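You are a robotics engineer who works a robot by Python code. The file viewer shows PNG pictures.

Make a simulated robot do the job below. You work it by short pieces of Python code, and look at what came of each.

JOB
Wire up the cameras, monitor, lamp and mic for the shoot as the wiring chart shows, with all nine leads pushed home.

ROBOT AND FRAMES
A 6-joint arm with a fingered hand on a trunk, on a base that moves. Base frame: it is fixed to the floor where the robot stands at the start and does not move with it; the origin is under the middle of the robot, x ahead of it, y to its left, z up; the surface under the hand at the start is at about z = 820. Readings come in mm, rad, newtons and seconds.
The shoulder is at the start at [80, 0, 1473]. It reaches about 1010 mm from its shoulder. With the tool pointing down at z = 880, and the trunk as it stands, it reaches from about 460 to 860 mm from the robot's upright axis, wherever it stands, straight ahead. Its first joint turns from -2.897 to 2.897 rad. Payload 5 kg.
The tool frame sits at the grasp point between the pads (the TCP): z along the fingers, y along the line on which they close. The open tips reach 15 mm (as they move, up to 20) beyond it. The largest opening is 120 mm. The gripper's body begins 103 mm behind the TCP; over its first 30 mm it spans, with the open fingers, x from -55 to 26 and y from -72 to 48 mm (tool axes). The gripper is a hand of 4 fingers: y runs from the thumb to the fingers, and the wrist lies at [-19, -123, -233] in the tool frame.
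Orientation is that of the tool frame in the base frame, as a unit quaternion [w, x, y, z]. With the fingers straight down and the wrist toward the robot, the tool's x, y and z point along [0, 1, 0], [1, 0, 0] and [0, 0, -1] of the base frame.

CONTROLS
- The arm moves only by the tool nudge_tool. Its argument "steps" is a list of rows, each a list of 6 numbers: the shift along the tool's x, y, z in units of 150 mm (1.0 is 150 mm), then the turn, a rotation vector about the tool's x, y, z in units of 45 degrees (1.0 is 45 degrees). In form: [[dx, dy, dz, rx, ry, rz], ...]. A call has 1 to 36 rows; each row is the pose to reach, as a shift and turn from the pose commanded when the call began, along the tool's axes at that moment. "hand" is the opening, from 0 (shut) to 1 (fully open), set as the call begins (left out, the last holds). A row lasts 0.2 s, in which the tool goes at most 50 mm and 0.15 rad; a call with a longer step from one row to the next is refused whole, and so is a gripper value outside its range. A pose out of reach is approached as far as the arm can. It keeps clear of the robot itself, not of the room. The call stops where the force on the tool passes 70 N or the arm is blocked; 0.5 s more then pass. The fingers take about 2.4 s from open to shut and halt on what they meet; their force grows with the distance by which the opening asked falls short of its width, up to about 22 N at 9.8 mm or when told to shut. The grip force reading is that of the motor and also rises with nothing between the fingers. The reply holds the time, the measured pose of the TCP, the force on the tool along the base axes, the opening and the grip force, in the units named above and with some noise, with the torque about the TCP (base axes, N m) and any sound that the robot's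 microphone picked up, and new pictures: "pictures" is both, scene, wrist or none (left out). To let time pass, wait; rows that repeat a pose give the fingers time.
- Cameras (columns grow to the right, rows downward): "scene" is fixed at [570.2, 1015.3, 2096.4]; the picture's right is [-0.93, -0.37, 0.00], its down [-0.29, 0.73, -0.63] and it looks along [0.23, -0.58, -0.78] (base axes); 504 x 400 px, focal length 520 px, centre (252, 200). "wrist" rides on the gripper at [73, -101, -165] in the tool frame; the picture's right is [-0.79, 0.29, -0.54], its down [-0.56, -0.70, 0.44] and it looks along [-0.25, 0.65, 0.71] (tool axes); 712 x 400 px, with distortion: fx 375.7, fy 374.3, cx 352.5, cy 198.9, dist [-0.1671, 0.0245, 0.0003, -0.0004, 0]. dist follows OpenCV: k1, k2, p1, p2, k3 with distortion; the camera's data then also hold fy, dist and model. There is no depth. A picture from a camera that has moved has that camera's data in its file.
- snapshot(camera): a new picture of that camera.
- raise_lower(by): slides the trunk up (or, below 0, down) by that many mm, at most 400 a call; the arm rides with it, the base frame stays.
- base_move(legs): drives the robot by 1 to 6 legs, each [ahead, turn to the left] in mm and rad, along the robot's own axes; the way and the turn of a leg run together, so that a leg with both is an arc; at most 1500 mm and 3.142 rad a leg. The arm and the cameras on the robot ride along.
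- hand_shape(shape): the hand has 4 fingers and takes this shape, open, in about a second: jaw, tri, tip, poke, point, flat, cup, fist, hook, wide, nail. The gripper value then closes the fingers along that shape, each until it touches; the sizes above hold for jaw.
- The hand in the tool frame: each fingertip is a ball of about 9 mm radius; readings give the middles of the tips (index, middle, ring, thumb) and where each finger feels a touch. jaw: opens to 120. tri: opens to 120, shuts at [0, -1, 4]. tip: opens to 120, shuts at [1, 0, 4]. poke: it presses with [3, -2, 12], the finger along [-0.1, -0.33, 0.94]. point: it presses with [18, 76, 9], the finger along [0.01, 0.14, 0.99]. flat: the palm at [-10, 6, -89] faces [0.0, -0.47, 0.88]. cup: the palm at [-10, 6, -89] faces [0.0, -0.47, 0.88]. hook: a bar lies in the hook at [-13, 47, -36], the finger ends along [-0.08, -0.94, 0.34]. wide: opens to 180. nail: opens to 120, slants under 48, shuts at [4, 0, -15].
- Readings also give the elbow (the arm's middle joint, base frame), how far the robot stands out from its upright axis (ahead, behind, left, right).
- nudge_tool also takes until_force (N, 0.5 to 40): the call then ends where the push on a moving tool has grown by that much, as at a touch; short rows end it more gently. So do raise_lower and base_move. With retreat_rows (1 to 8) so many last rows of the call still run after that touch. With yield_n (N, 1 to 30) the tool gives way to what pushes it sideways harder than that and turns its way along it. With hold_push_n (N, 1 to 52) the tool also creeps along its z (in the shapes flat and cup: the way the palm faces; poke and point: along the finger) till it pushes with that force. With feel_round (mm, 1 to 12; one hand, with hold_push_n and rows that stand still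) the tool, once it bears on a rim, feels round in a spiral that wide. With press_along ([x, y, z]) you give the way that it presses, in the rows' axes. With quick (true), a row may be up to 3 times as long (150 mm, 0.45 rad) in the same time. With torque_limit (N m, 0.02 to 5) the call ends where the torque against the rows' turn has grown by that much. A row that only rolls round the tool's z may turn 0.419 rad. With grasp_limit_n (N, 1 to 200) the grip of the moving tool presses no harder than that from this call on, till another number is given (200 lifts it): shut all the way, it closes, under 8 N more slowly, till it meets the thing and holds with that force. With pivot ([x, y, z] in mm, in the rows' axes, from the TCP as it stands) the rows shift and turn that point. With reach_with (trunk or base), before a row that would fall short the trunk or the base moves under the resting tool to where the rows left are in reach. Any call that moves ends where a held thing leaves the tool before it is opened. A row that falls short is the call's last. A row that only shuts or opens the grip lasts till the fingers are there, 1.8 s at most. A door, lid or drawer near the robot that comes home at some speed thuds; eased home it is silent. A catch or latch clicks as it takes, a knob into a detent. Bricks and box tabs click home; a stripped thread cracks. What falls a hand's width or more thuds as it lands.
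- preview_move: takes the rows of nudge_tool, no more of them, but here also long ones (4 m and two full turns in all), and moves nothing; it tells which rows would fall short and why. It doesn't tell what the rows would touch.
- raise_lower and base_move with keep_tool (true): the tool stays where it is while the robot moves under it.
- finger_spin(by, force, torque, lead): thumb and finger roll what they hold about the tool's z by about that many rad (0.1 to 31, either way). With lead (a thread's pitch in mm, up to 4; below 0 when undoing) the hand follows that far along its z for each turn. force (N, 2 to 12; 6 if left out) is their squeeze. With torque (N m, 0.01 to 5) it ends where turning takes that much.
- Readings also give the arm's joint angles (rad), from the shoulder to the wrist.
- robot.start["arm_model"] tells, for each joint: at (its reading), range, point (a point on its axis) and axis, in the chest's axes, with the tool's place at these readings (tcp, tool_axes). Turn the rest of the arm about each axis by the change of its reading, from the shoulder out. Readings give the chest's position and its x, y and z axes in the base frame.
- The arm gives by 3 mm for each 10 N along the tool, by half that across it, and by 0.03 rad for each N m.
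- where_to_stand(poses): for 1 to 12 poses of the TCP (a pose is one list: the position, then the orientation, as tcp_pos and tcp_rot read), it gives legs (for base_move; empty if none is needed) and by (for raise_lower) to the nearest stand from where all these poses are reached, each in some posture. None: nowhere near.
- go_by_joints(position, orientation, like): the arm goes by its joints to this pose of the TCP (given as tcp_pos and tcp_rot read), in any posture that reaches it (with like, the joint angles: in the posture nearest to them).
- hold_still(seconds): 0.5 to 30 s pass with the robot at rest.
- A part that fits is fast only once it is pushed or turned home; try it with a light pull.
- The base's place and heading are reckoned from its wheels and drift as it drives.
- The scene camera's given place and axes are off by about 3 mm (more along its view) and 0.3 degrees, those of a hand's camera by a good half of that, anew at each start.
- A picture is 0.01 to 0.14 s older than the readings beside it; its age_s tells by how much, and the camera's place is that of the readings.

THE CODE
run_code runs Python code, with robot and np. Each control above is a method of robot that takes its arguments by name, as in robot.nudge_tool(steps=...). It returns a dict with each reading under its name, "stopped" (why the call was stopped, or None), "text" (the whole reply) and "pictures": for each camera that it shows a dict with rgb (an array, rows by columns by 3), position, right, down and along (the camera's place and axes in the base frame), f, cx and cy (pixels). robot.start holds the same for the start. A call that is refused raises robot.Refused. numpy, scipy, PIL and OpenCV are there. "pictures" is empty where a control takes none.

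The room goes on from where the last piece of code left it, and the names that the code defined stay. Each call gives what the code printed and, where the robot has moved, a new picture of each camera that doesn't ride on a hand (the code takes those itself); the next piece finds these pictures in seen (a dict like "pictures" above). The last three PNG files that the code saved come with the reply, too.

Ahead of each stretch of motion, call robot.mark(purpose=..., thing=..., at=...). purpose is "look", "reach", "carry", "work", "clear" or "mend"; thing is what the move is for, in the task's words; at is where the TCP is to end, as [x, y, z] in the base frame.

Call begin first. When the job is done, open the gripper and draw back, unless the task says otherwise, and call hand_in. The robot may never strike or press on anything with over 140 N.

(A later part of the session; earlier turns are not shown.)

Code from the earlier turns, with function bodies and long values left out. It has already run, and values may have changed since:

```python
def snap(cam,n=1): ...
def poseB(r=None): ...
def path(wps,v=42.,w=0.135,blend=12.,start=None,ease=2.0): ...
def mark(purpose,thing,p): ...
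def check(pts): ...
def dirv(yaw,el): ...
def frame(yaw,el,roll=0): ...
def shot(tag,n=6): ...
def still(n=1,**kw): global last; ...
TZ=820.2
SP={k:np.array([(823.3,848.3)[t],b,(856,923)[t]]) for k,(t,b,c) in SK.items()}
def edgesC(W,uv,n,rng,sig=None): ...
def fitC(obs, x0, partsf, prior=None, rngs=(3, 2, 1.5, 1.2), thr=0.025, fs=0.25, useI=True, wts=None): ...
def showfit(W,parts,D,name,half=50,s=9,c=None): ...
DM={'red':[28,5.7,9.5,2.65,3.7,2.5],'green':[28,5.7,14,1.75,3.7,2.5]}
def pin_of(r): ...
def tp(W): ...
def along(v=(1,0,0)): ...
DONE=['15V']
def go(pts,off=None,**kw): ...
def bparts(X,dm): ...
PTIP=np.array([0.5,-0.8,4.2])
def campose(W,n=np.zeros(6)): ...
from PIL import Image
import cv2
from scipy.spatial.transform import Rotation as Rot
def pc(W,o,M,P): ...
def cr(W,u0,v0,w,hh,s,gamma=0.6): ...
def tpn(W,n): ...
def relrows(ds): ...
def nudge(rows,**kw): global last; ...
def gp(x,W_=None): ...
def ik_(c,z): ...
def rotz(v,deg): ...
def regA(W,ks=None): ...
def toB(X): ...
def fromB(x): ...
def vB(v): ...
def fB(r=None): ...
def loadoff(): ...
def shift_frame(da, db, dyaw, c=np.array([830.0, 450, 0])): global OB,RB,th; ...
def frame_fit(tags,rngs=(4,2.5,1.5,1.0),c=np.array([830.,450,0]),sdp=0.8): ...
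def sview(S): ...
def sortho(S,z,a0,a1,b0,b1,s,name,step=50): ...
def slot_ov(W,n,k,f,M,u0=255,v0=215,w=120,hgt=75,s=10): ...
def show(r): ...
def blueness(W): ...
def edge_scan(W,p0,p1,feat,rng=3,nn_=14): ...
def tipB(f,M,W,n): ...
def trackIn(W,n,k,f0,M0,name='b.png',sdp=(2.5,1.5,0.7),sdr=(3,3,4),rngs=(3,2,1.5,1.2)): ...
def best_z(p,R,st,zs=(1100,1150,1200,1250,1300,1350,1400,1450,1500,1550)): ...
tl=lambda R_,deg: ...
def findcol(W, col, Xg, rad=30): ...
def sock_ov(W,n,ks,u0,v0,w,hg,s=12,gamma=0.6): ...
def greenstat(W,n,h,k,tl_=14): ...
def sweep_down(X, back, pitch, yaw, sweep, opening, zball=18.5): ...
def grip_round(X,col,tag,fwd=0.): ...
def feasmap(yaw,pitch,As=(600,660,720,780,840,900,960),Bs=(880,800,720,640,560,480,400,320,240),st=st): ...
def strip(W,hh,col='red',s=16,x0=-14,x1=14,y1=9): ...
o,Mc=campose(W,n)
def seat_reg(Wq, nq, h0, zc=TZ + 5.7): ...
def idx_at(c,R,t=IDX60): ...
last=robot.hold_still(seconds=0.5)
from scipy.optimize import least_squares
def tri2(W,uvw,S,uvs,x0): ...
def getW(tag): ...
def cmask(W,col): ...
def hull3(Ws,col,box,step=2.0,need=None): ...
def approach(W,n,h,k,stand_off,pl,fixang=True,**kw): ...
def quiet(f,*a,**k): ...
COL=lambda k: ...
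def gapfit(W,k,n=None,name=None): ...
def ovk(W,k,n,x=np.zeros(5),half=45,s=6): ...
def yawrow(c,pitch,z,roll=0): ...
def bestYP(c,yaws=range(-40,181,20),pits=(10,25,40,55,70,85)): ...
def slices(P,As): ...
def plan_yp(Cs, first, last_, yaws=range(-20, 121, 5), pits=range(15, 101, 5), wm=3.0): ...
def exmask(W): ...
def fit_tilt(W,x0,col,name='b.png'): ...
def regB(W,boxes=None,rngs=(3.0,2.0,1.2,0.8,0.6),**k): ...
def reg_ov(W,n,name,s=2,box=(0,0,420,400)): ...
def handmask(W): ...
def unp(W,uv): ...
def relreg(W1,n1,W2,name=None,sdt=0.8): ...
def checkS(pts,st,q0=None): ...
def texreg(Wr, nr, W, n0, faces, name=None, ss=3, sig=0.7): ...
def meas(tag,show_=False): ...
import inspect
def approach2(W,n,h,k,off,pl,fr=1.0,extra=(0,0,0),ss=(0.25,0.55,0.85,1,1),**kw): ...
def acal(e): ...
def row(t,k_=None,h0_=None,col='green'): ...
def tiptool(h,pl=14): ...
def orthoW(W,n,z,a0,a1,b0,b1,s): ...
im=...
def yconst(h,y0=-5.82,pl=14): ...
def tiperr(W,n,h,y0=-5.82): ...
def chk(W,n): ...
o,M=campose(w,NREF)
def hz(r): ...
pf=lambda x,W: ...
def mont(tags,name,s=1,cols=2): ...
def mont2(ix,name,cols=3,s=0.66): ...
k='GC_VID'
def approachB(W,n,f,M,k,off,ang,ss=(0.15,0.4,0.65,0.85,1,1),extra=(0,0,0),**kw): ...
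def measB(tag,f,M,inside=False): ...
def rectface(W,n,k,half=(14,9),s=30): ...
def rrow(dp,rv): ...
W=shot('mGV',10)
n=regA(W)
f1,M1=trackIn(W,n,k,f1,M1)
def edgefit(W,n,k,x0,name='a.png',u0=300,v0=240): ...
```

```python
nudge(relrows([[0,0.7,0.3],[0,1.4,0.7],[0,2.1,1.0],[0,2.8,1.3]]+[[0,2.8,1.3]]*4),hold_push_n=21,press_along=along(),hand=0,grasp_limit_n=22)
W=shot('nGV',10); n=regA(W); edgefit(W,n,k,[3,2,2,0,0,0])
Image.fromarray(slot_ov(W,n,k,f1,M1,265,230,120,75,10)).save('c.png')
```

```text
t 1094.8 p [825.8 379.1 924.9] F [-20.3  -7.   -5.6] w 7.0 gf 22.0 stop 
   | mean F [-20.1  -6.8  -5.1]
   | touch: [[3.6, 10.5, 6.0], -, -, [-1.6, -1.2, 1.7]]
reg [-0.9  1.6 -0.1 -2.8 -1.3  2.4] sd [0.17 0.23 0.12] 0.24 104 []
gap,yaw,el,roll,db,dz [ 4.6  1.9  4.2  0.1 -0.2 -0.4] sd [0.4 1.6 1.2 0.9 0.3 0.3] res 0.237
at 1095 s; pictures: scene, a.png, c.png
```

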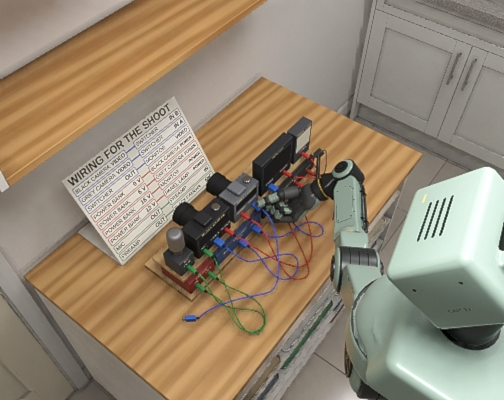

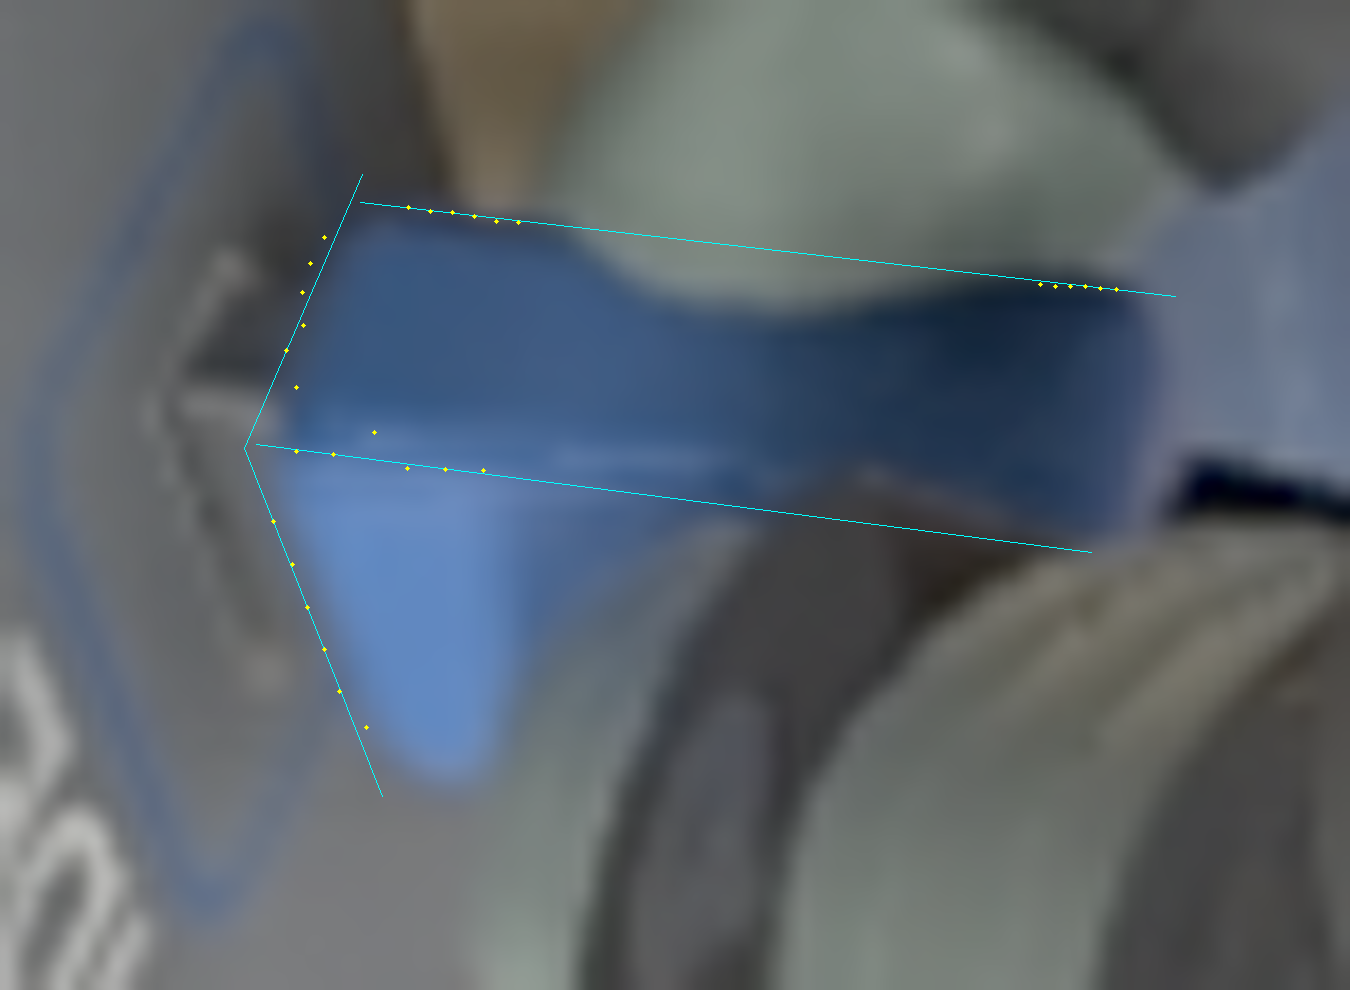

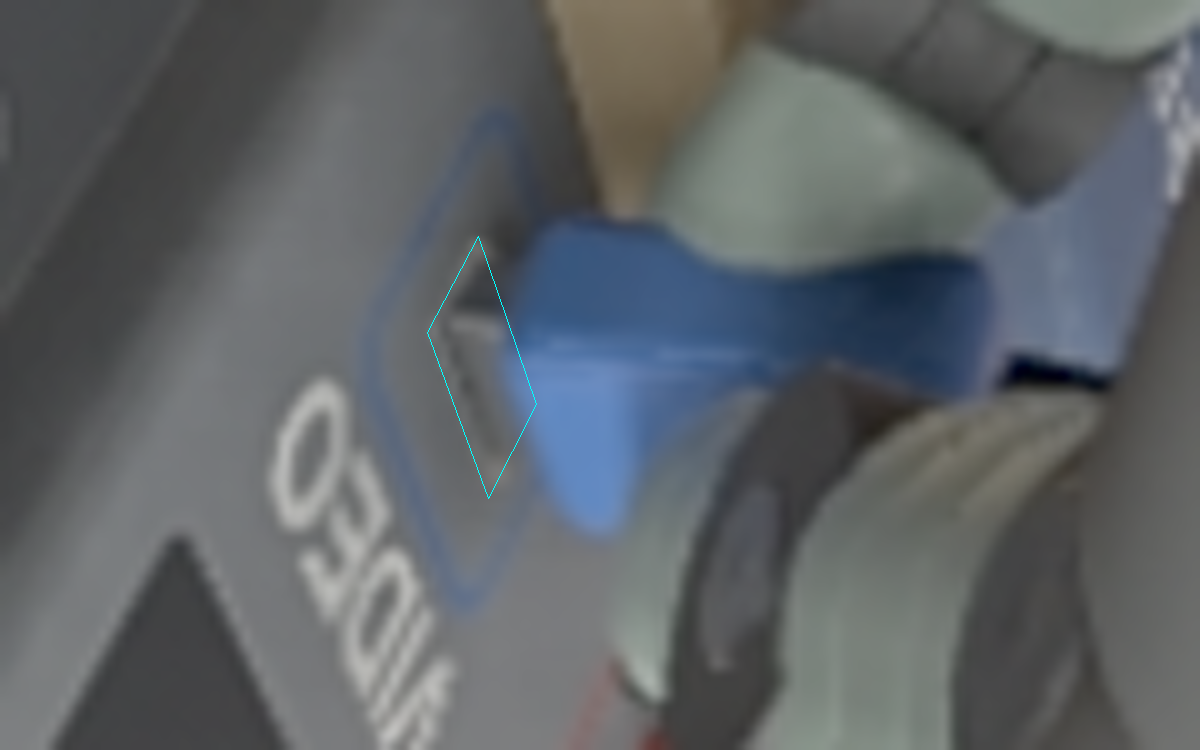

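```python
for t in ['W83','W84','W85','W86','W87','W88','W141','W142','W143','W144','W145','W173','W174','W175','W176','W177','nGV']:
    w=getW(t); r=w['r']; p,R=tp(w)
    print(t,(p+R@PTIP).round(1),'F',None if r.get('mean force') is None else vB(r['mean force']).round(1),vB(r['contact_force']).round(1),r['width'],r['finger_force'],r.get('heard'),r.get('touch'))
ims=[cr(getW(t),270,215,130,95,5,0.55) for t in ['W85','W86','W87','W88','W144','W145']]
Image.fromarray(np.concatenate([np.concatenate(ims[i:i+2],1) for i in (0,2,4)],0)).save('a.png')
Image.fromarray(cr(W,0,0,712,400,2,0.7)).save('b.png')
```

```text
W83 [814.8 301.  923.6] F [-17.2  -7.2  -1. ] [-21.  -10.   -1.5] 1.6 21.7 None [[2.0, 8.2, 6.0], None, None, [-4.8, -3.8, 2.7]]
W84 [815.5 301.  923.8] F [-21.8  -2.7  -0.9] [-22.   -2.8  -0.5] 1.0 22.0 None [[0.8, 8.8, 8.3], None, None, [-5.6, -3.8, 3.4]]
W85 [813.2 299.9 923.2] F [-7.4 -3.1 -2.4] [-3.3 -2.8 -2.5] 0.5 22.0 None [[1.2, 5.8, 5.1], None, None, [-4.3, -4.1, 3.2]]
W86 [798.4 307.6 922. ] F None [-0.6 -0.2  0.3] 21.3 0.1 None None
W87 [797.5 301.5 923.3] F [-0.6 -0.1 -0.2] [-1.6  0.7 -0.5] 3.5 10.2 None [[3.5, 4.9, 5.7], None, None, [1.9, -6.6, 4.7]]
W88 [806.4 300.4 923.5] F [-11.4  -2.    0.2] [-13.9  -2.6   0.1] 3.6 13.4 snap [[0.6, 6.2, 4.5], None, None, [-1.6, -4.7, 2.8]]
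W141 [803.6 546.5 921.5] F [-9.9 -1.  -1.9] [-11.8  -2.2  -2.8] 0.0 22.2 None [[2.2, 7.2, 6.0], None, None, [-1.5, -5.3, 4.5]]
W142 [804.9 547.3 921.9] F [-17.5  -2.4  -2.6] [-17.6  -2.2  -3.2] 0.0 22.1 None [[0.5, 7.9, 5.7], None, None, [-3.5, -2.3, 3.0]]
W143 [806.3 546.5 923. ] F None [-17.1  -3.1  -2.7] 0.0 22.4 None [[1.7, 8.1, 4.9], None, None, [-4.2, -3.4, 3.8]]
W144 [792.6 548.9 923.2] F None [1.  0.6 0. ] 20.0 0.1 None None
W145 [799.6 547.  924. ] F [-14.3  -1.9   0.1] [-16.5  -3.6   0.4] 2.5 13.5 snap [[3.4, 6.2, 6.9], None, None, [1.2, -5.0, 5.2]]
W173 [809.7 547.5 925. ] F None [-3.9 -0.9 -0.1] 9.3 10.2 None [[1.8, 6.7, 4.3], None, None, [1.3, -5.0, 3.6]]
W174 [810.2 547.  926.5] F [-8.3 -1.6 -0.8] [-7.9 -2.   0.1] 9.2 10.1 None [[2.4, 6.9, 3.5], None, None, [0.1, -5.1, 4.4]]
W175 [812.7 546.9 925.8] F [-11.1  -2.6  -1.5] [-12.3  -2.6  -0.1] 9.3 13.1 None [[1.4, 8.3, 4.0], None, None, [-0.5, -3.8, 3.2]]
W176 [818.1 546.7 926.6] F [-14.1  -3.6  -1.2] [-13.5  -3.4  -0.2] 9.3 16.4 snap [[2.1, 8.2, 3.8], None, None, [-0.4, -4.1, 3.1]]
W177 [819.2 547.3 925.6] F None [-16.2  -3.1   1.1] 9.4 16.0 None [[2.7, 8.2, 4.0], None, None, [-1.6, -3.8, 3.1]]
nGV [829.  381.8 925.8] F [-20.1  -6.8  -5.1] [-20.3  -7.   -5.6] 7.0 22.0 None [[3.6, 10.5, 6.0], None, None, [-1.6, -1.2, 1.7]]
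at 1095 s; pictures: a.png, b.png
```

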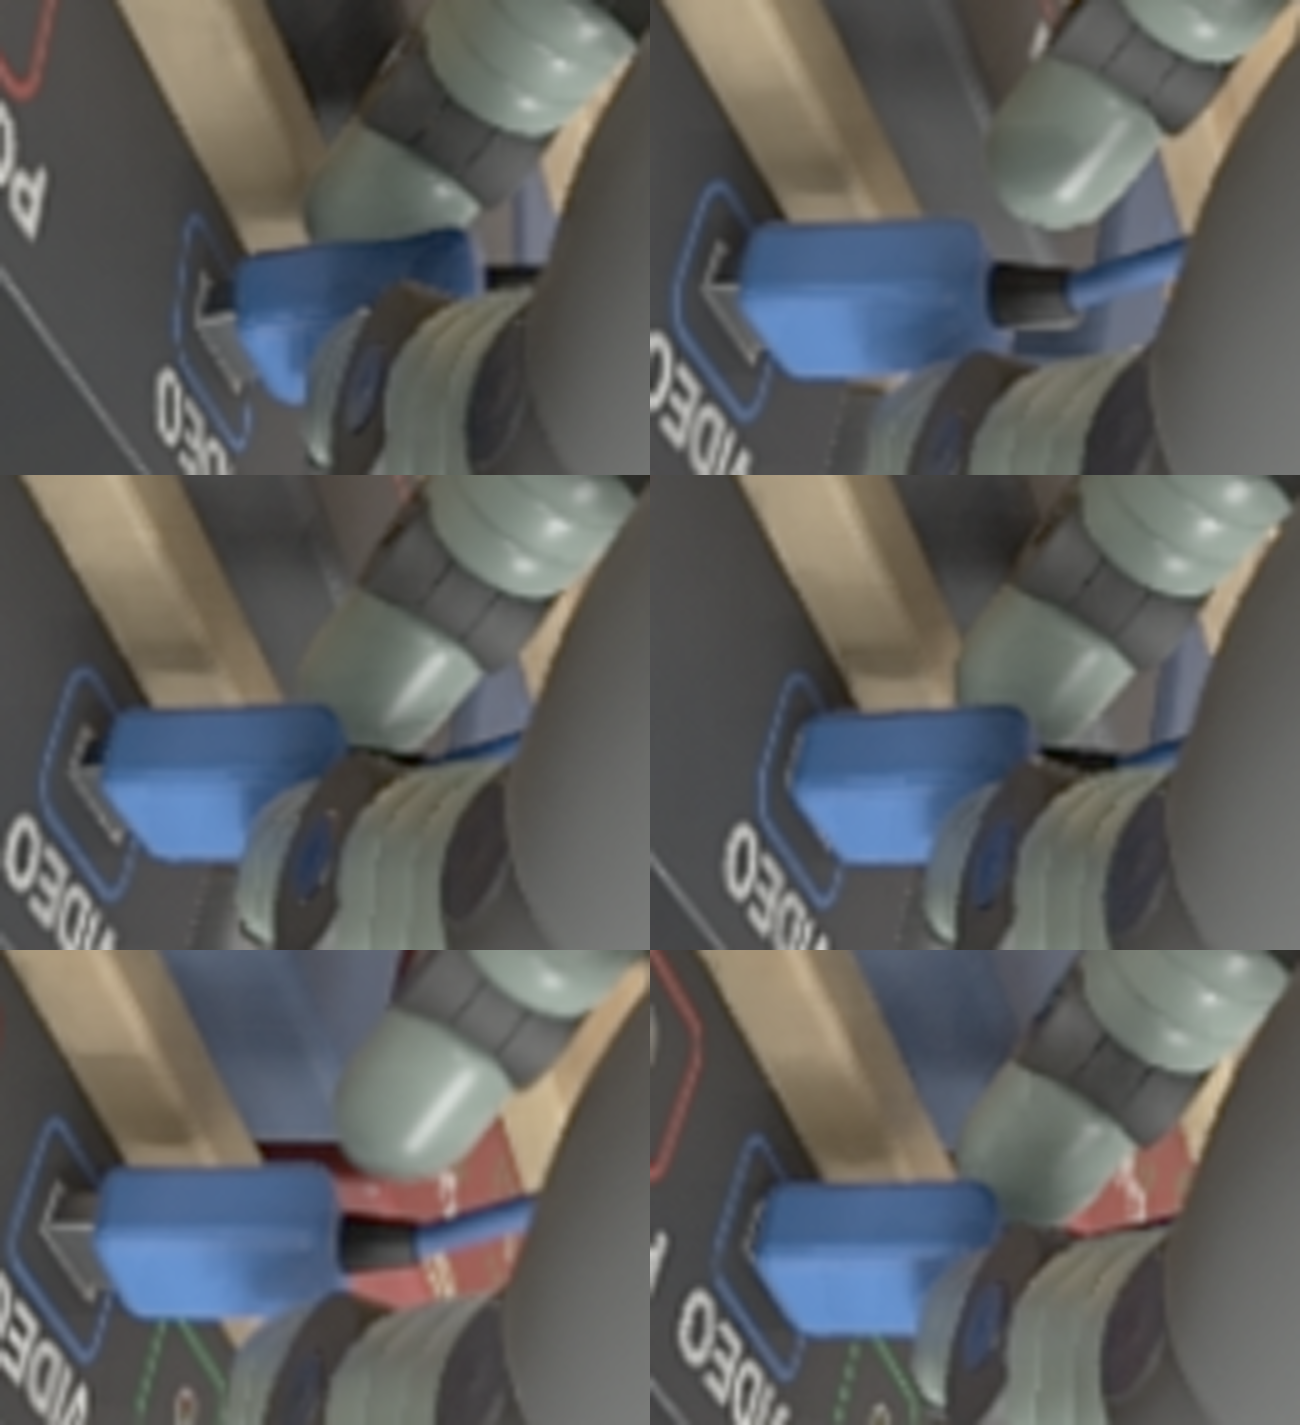

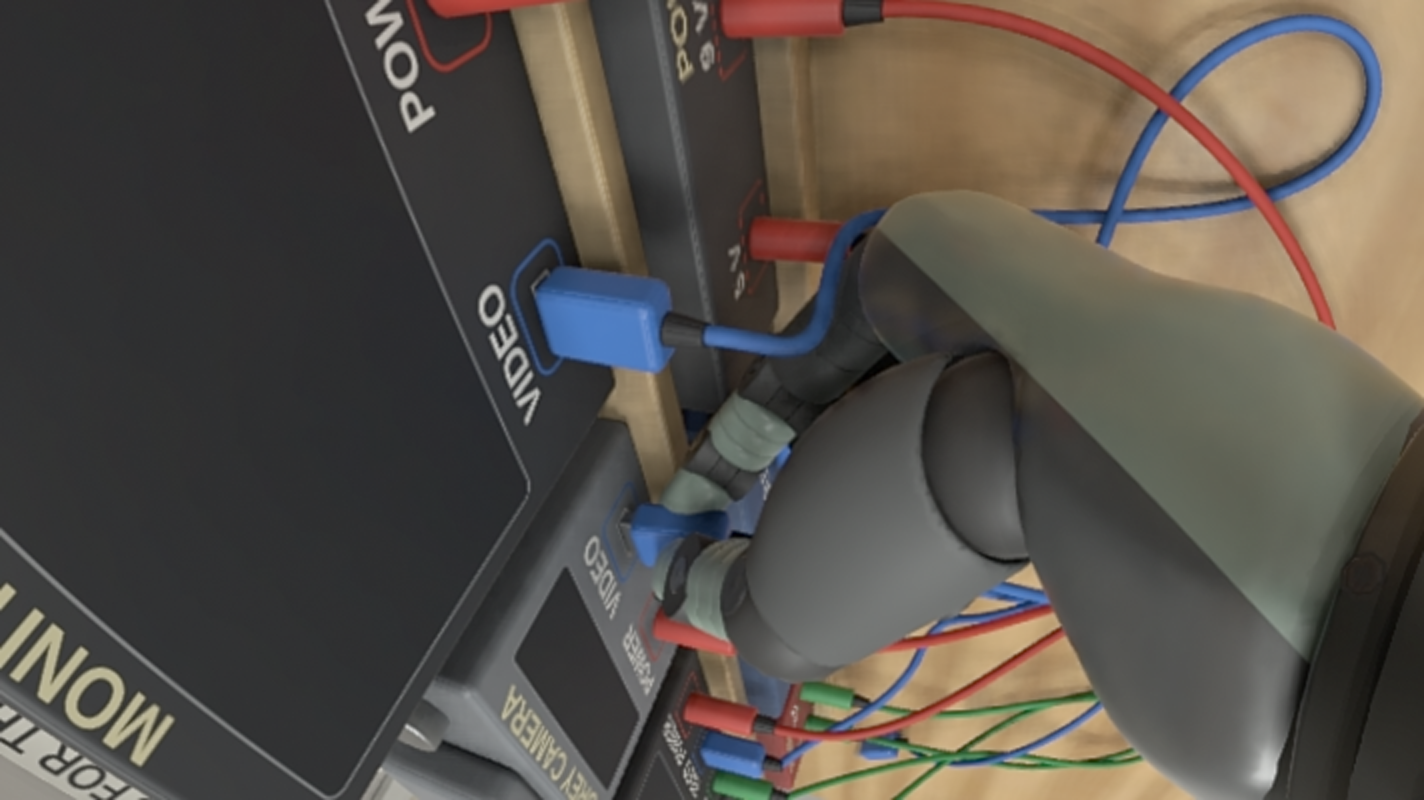

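```python
mark('mend','regrip blue plug at its neck',poseB()[0]+[-18,0,0])
d0=np.array([-4.5,-1.8,-1.2]); d1=np.array([-22.5,-0.5,-2.6])
nudge(relrows([d0*0.8,d0,d0,d0+(d1-d0)*0.25,d0+(d1-d0)*0.65,d1,d1]),hand=18/120)
W=shot('oGV',10); n=regA(W); print(gapfit(W,k,n,'b.png')); p,R=tpn(W,n); print('pinch rel socket',(p+R@pin_of(last)-SP[k]).round(1))
Image.fromarray(cr(W,260,215,140,100,9,0.55)).save('a.png')
```

```text
t 1096.5 p [813.6 385.  926.3] F [0.2 0.4 0.2] w 18.7 gf 0.0 stop 
reg [-0.5  1.  -1.2 -4.4  0.2 -0.3] sd [0.13 0.16 0.07] 0.26 146 []
(array([-0.405,  0.003,  0.626, -0.408, -4.727]), 0.11043805894458641, 112)
pinch rel socket [-32.6   3.1   0.6]
at 1097 s; pictures: scene, b.png, a.png
```

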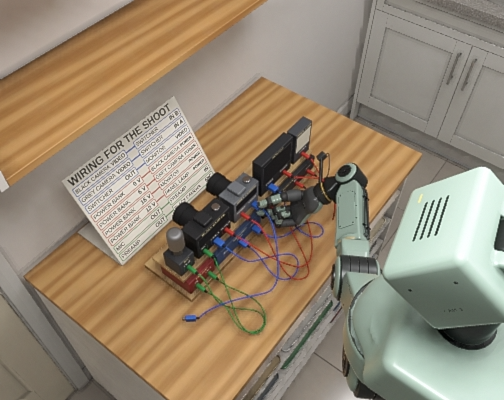

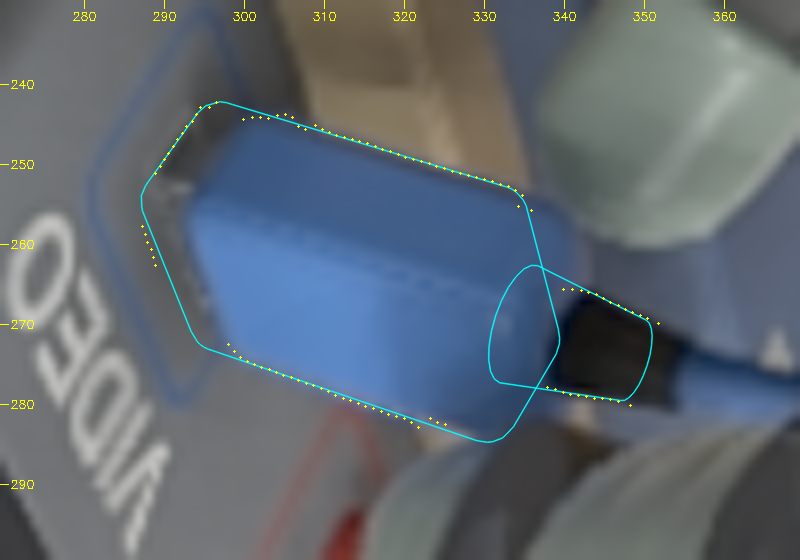

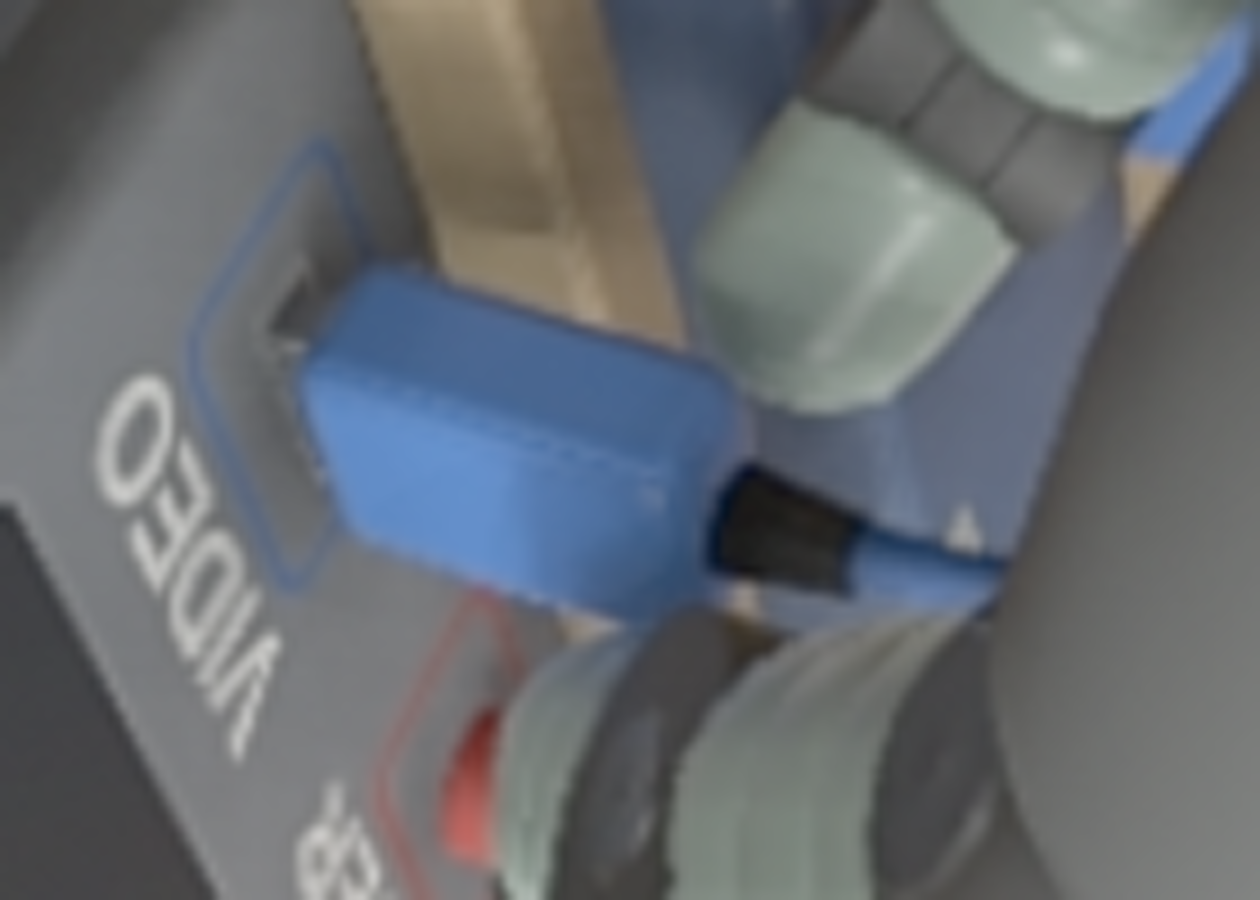

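```python
def gapfit2(W,k,n,g0,name='b.png'):
    p,R=tp(W); Rn=Rot.from_rotvec(n[3:]*1e-3).as_matrix()
    def pf(x,W):
        c=SP[k]+[0,x[1],x[2]]+x[0]*dirv(x[3],x[4]); P=bparts([c[0],c[1],c[2],x[3],x[4],0],DM['blue'])
        return [(Q-p-n[:3])@Rn+p for Q in (P[0],P[2])]
    x,e,D,sd=fitC([W],np.r_[g0,0,0,0,-2],pf,lambda x:x[1:]/np.r_[0.4,0.4,5,5],rngs=(2.5,2,1.5,1.2),wts=(1,0.7),useI=False)
    showfit(W,pf(x,W),D,name,s=8); print(x.round(1),sd.round(1),round(e,2)); return x
x=gapfit2(W,k,n,-3.5)
neck=SP[k]+[0,x[1],x[2]]+(x[0]-34.5)*dirv(x[3],x[4]); print('neck rel',(neck-SP[k]).round(1),'pinch',(p+R@pin_of(last)-SP[k]).round(1),last['fingertips'])
# the same measure on the two earlier neck pinches
for t in ['W87','W88','W145']:
    w=getW(t); pw,Rw=tp(w); ff=np.array([20.,0,0]); 
```

```text
[-3.7  0.2  0.3 -1.3 -4.7] [0.4 0.5 0.3 1.1 0.7] 0.27
neck rel [-38.    1.    3.5] pinch [-32.6   3.1   0.6] [[1.4, 18.8, 5.2], [-12.3, -4.2, -56.6], [-32.8, -8.6, -66.2], [-0.6, -18.7, 2.6]]
at 1097 s; pictures: b.png
```

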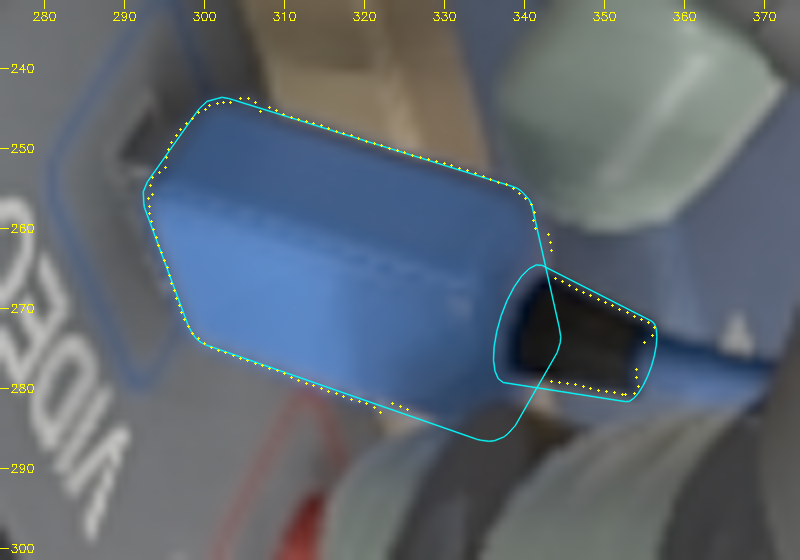

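```python
d=np.array([-3.3,-2.2,0.4])
nudge(relrows([d*0.6,d,d]))
still(3,hand=0,grasp_limit_n=11)
W=shot('pGV',10); n=regA(W); p,R=tpn(W,n); print('pinch rel socket',(p+R@pin_of(last)-SP[k]).round(1)); x=gapfit2(W,k,n,-3.5)
Image.fromarray(cr(W,260,215,140,100,9,0.55)).save('a.png')
```

```text
t 1097.4 p [810.1 382.8 925. ] F [-0.   0.1  0.4] w 19.4 gf 0.0 stop 
t 1099.3 p [809.8 382.8 924.5] F [-1.1 -0.1 -0.3] w 2.7 gf 11.2 stop 
   | mean F [-1.1 -0.   0. ]
   | touch: [[4.6, 5.9, 6.4], -, -, [0.2, -5.3, 4.8]]
reg [-1.   1.7 -0.2 -6.  -0.8  1.1] sd [0.11 0.15 0.07] 0.31 158 []
pinch rel socket [-35.4   1.1   0.4]
[-3.7 -0.   0.4 -2.1 -4. ] [0.2 0.2 0.2 0.9 0.6] 0.14
at 1099 s; pictures: scene, b.png, a.png
```

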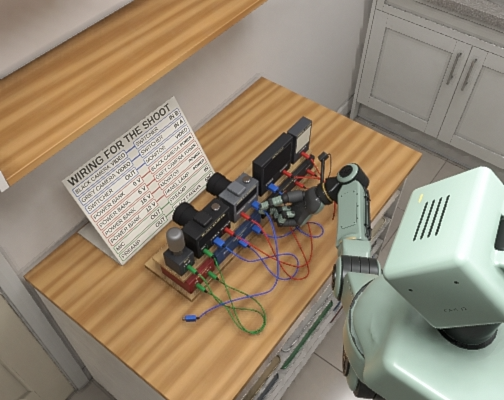

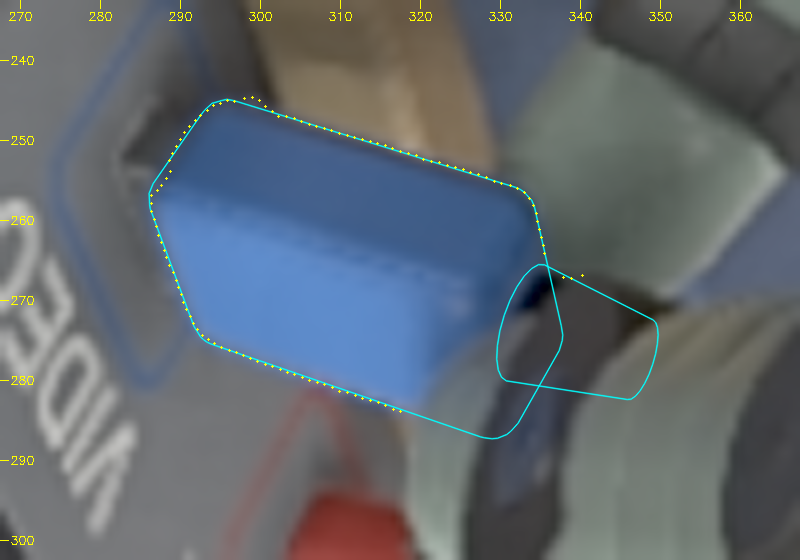

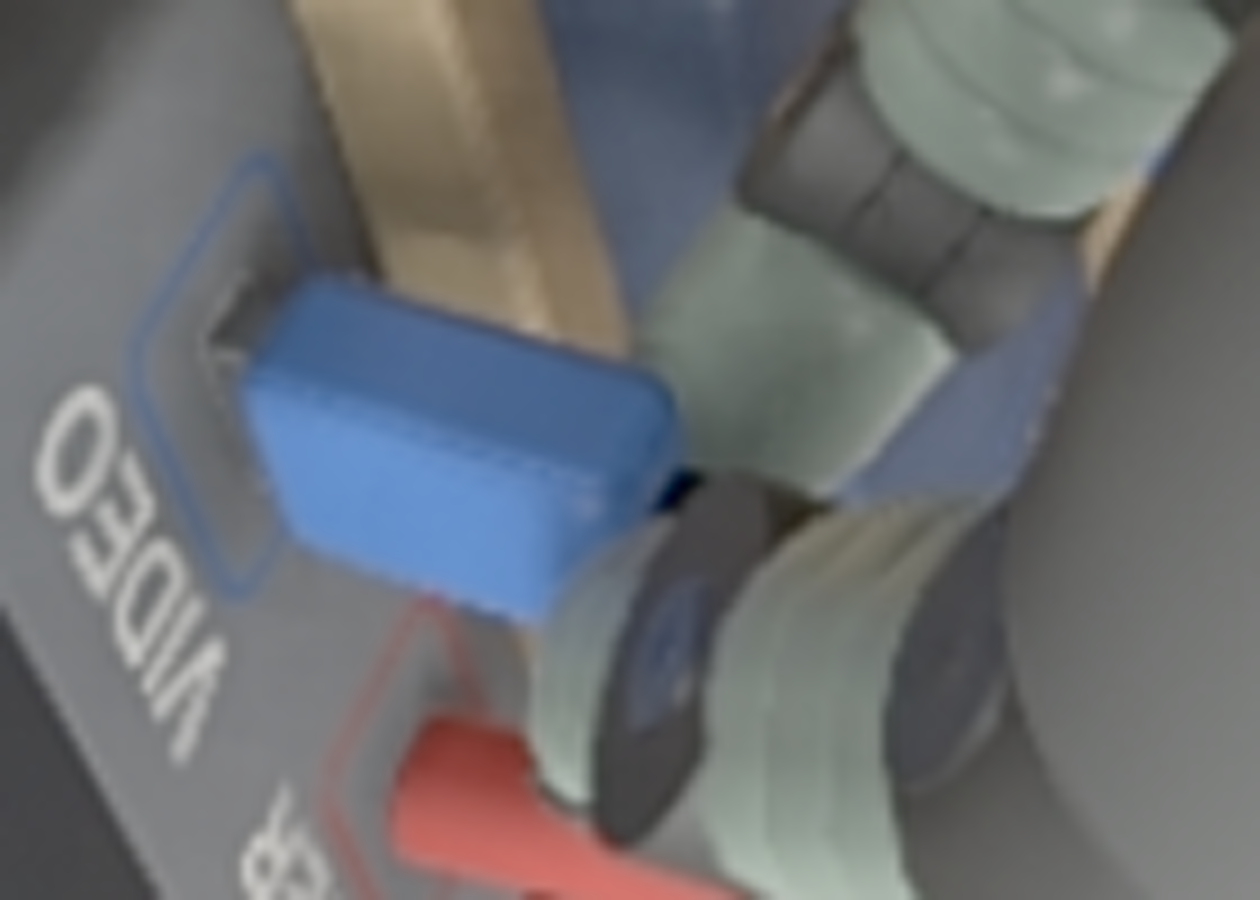

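```python
mark('work','blue plug into GREY CAMERA VIDEO',poseB()[0]+[6,0,0])
nudge(relrows([[0,0,-0.4],[0,0,-0.8]]+[[0,0,-0.8]]*8),hold_push_n=17,press_along=along(),hand=0,grasp_limit_n=14)
W=shot('qGV',10); n=regA(W); p,R=tpn(W,n); print('pinch rel socket',(p+R@pin_of(last)-SP[k]).round(1)); x=gapfit2(W,k,n,-1)
Image.fromarray(cr(W,260,215,140,100,9,0.55)).save('a.png')
```

```text
t 1101.4 p [813.5 381.8 922.1] F [-15.4  -1.8  -0.5] w 0.8 gf 14.0 stop 
   | mean F [-12.9   0.1   0.1]
   | touch: [[2.4, 6.9, 5.7], -, -, [-1.4, -4.9, 4.8]]
   | heard: snap
reg [ 1.1  1.8 -0.1 -4.5  3.2  0.7] sd [0.14 0.17 0.09] 0.32 130 []
pinch rel socket [-30.4   1.5  -2.5]
[-0.7  0.  -0.4 -1.4 -2. ] [0.2 0.2 0.2 1.  0.6] 0.18
at 1101 s; pictures: scene, b.png, a.png
```

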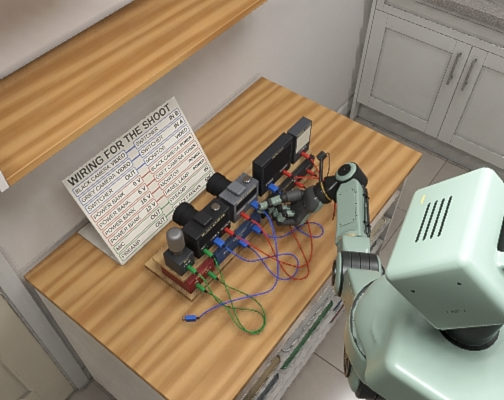

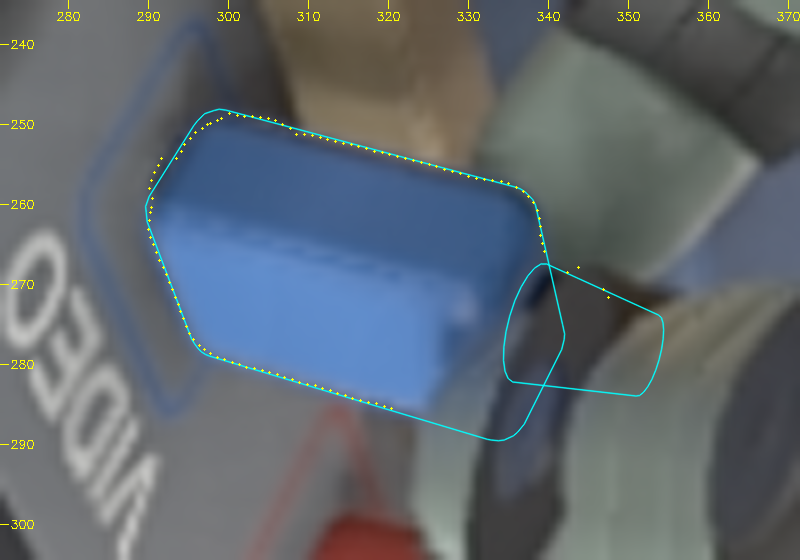

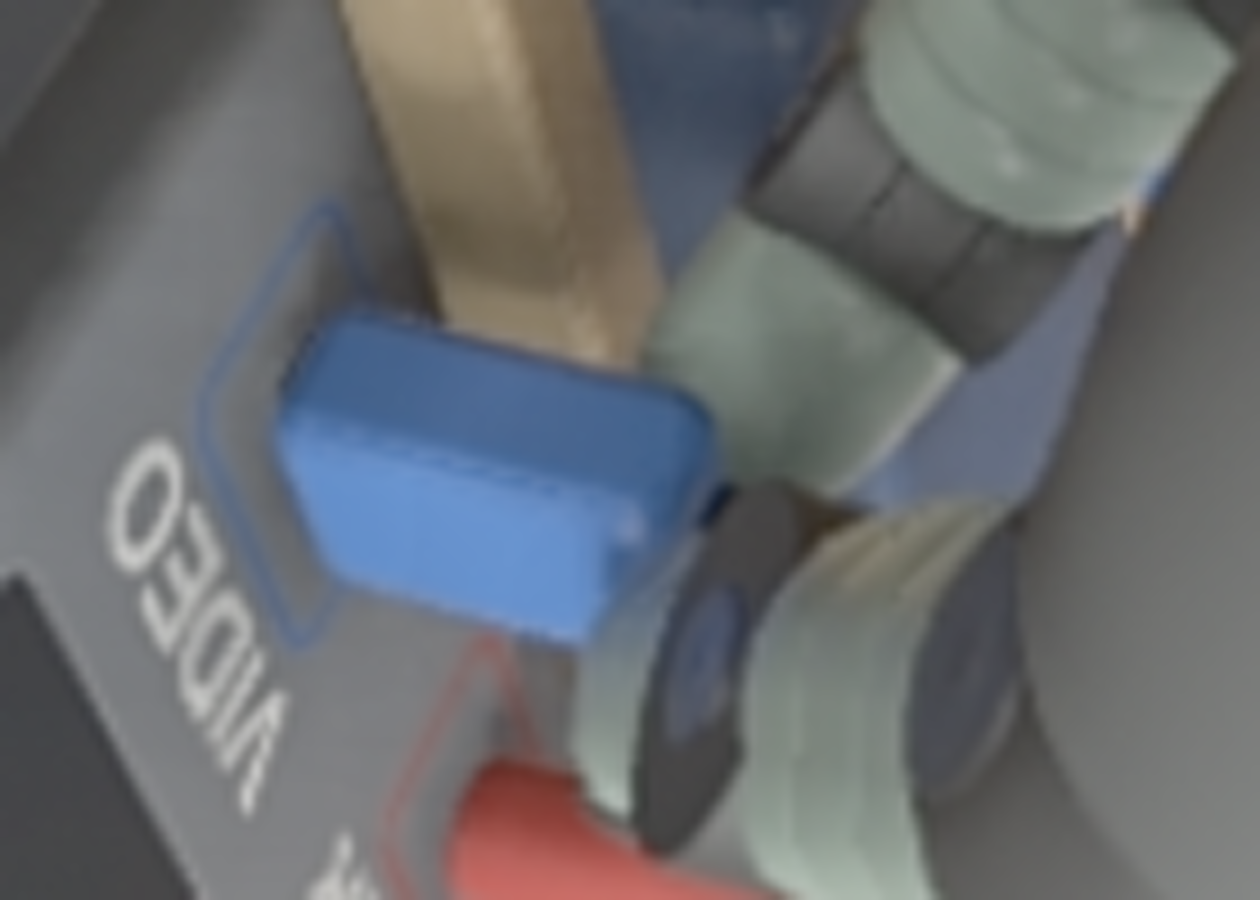

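```python
DONE.append('GC_VID')
p,R=poseB(); off=np.array([4.0,0.8,0]); p0=p+[-0.5,0,0]; u=-R[:,2].copy(); u[2]=0; u/=np.linalg.norm(u)
pts=[(p0,R)]*3+path([(p0+u*22+[0,-3,0],R),(p0+u*48+[0,-4,10],R)],v=12,blend=7,start=(p0,R)); check(pts)
mark('clear','blue plug in GREY CAMERA VIDEO',pts[-1][0])
go(pts,off=off,hand=24/120)
W=shot('relGV',8); n=regA(W); x=gapfit2(W,k,n,-0.5)
Image.fromarray(cr(W,0,0,712,400,2,0.7)).save('a.png')
S=snap('scene',8); sortho(S,TZ+3,560,960,250,850,2.3,'c.png')
```

```text
n 9 qmin [ 1.03  0.72  0.65  0.9  -1.73  1.22] qmax [ 1.11  0.8   0.77  0.92 -1.7   1.3 ] nan 0 maxstep 0.03
t 1103.7 p [784.3 342.1 934.8] F [ 0.  -0.5 -0.8] w 24.0 gf 0.1 stop 
reg [-0.8  1.6 -0.5 -1.9 -1.   2.5] sd [0.06 0.09 0.09] 0.25 226 []
[-0.5  0.  -0.4 -0.8 -1.3] [0.2 0.2 0.2 1.2 0.6] 0.17
at 1104 s; pictures: scene, b.png, a.png, c.png
```

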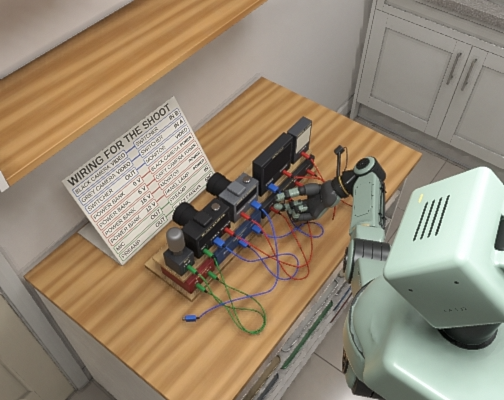

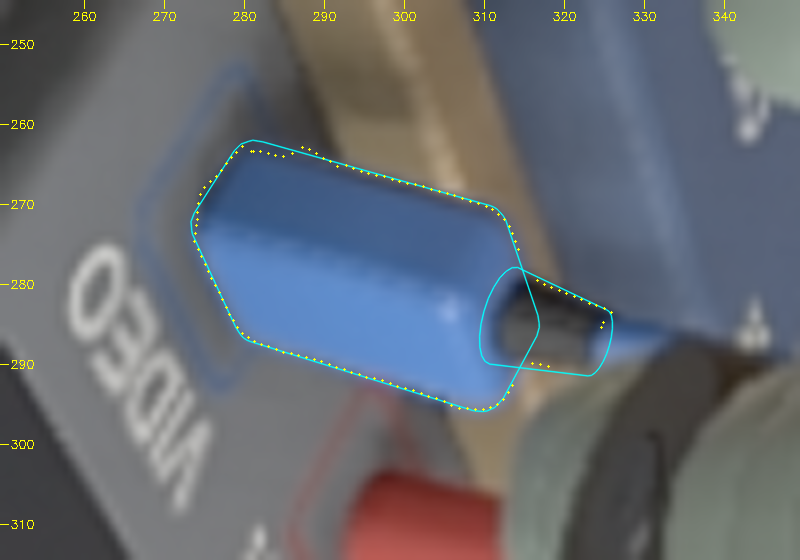

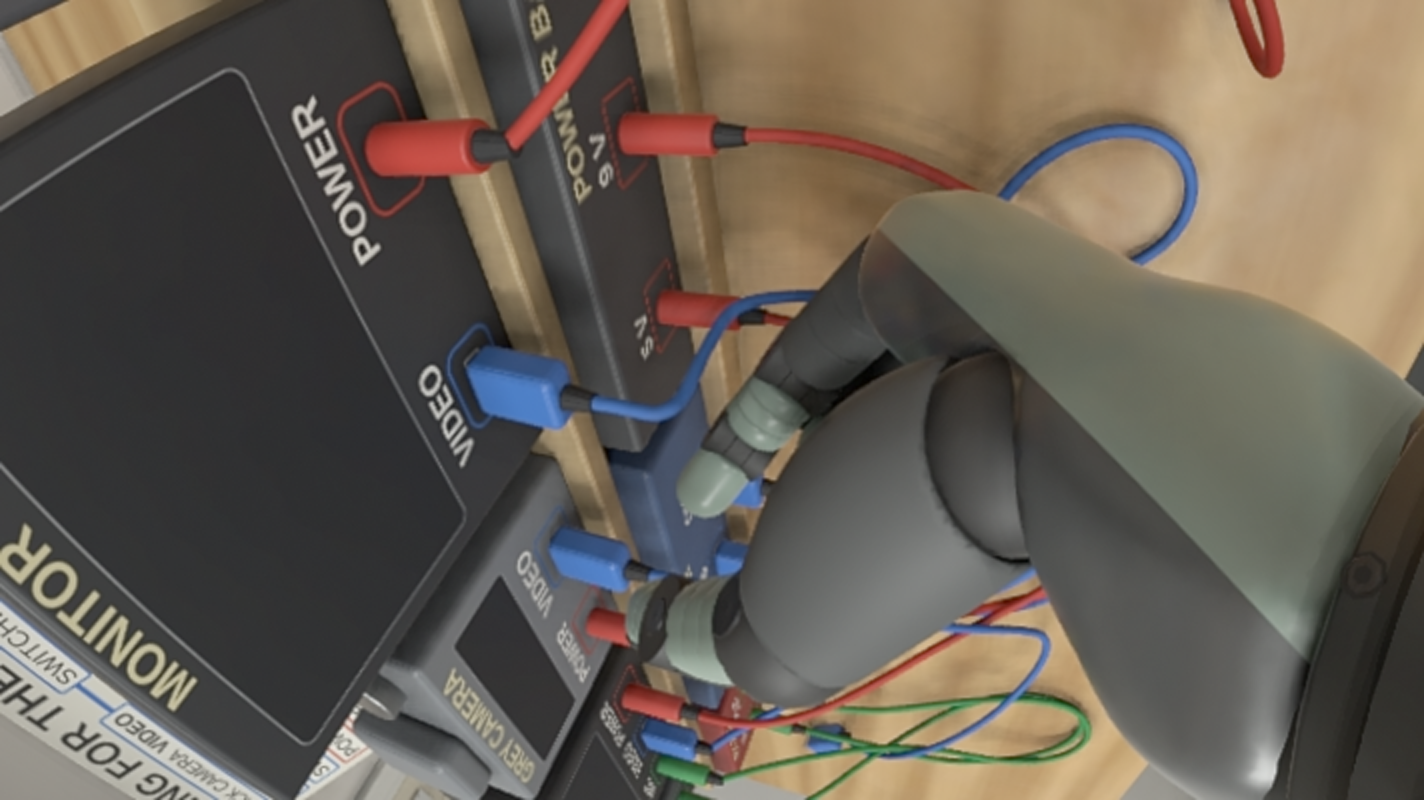

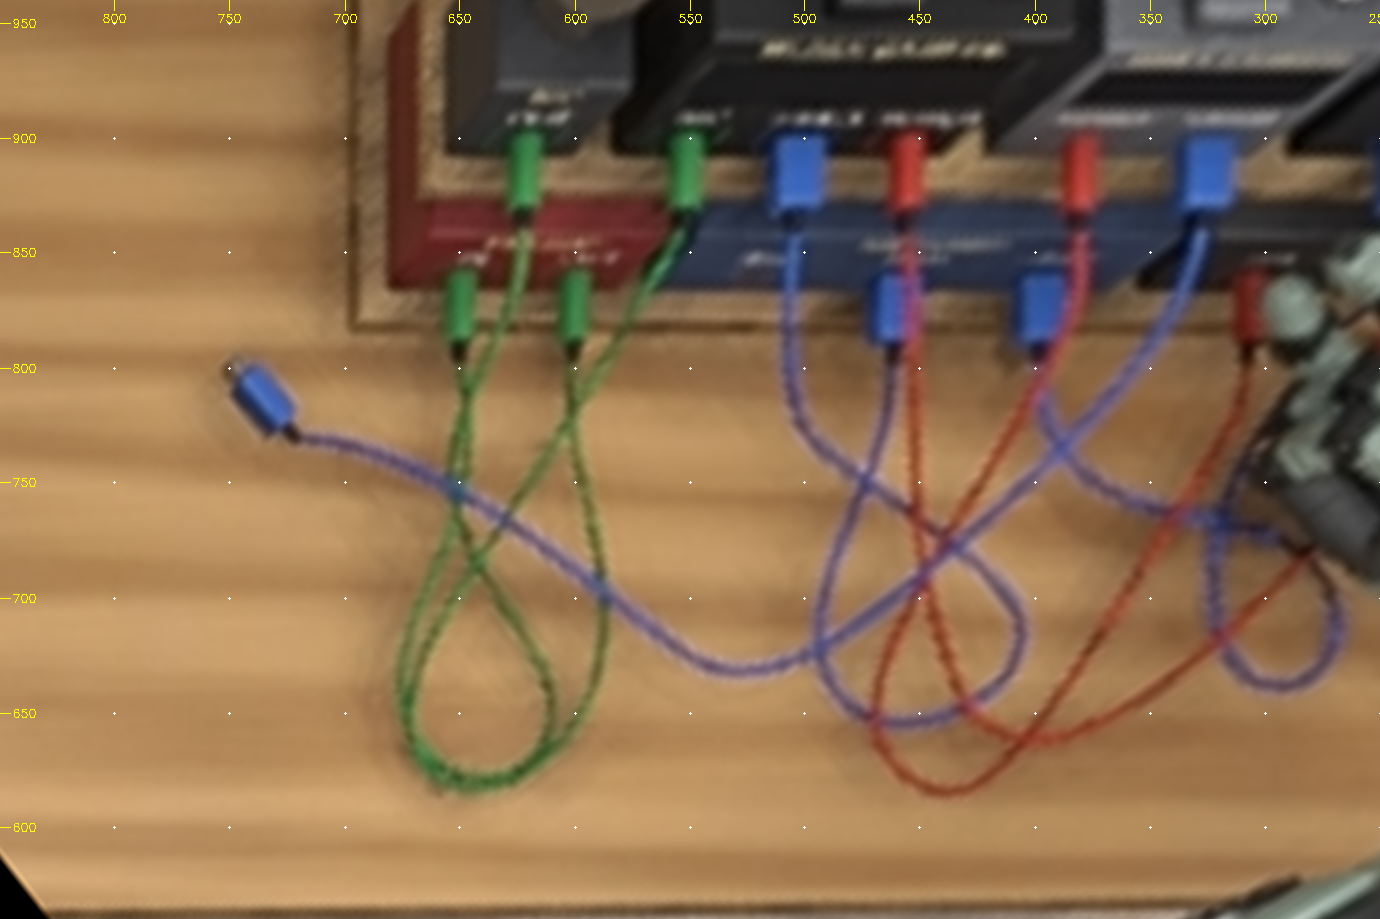

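```python
for t,nm in (('aGV','a.png'),('qGV','c.png'),('relGV','b.png')):
    w=getW(t); nn=quiet(regA,w); print(t,end=' '); gapfit2(w,'MON_VID',nn,-0.5,nm)
for kk in ('MON_PWR','9V','5V'): print(kk,gapfit(W,kk,n))
```

```text
aGV [-1.2  0.   0.5 -3.3 -1.3] [0.2 0.2 0.2 0.5 0.6] 0.18
qGV [-1.1  0.4  0.1 -3.5 -1.1] [0.2 0.2 0.2 0.5 0.5] 0.18
relGV [-0.9 -0.  -0.  -3.2 -0.4] [0.2 0.2 0.1 0.7 0.6] 0.18
MON_PWR (array([-4.991, -2.047,  4.013,  1.49 , -0.462]), 0.2010826120284977, 172)
9V (array([-0.478, -0.519,  0.409, -0.222, -0.048]), 0.15210715667033523, 147)
5V (array([-0.325, -0.582, -0.008,  0.923,  0.573]), 0.16671899617474062, 120)
at 1104 s; pictures: a.png, c.png, b.png
```

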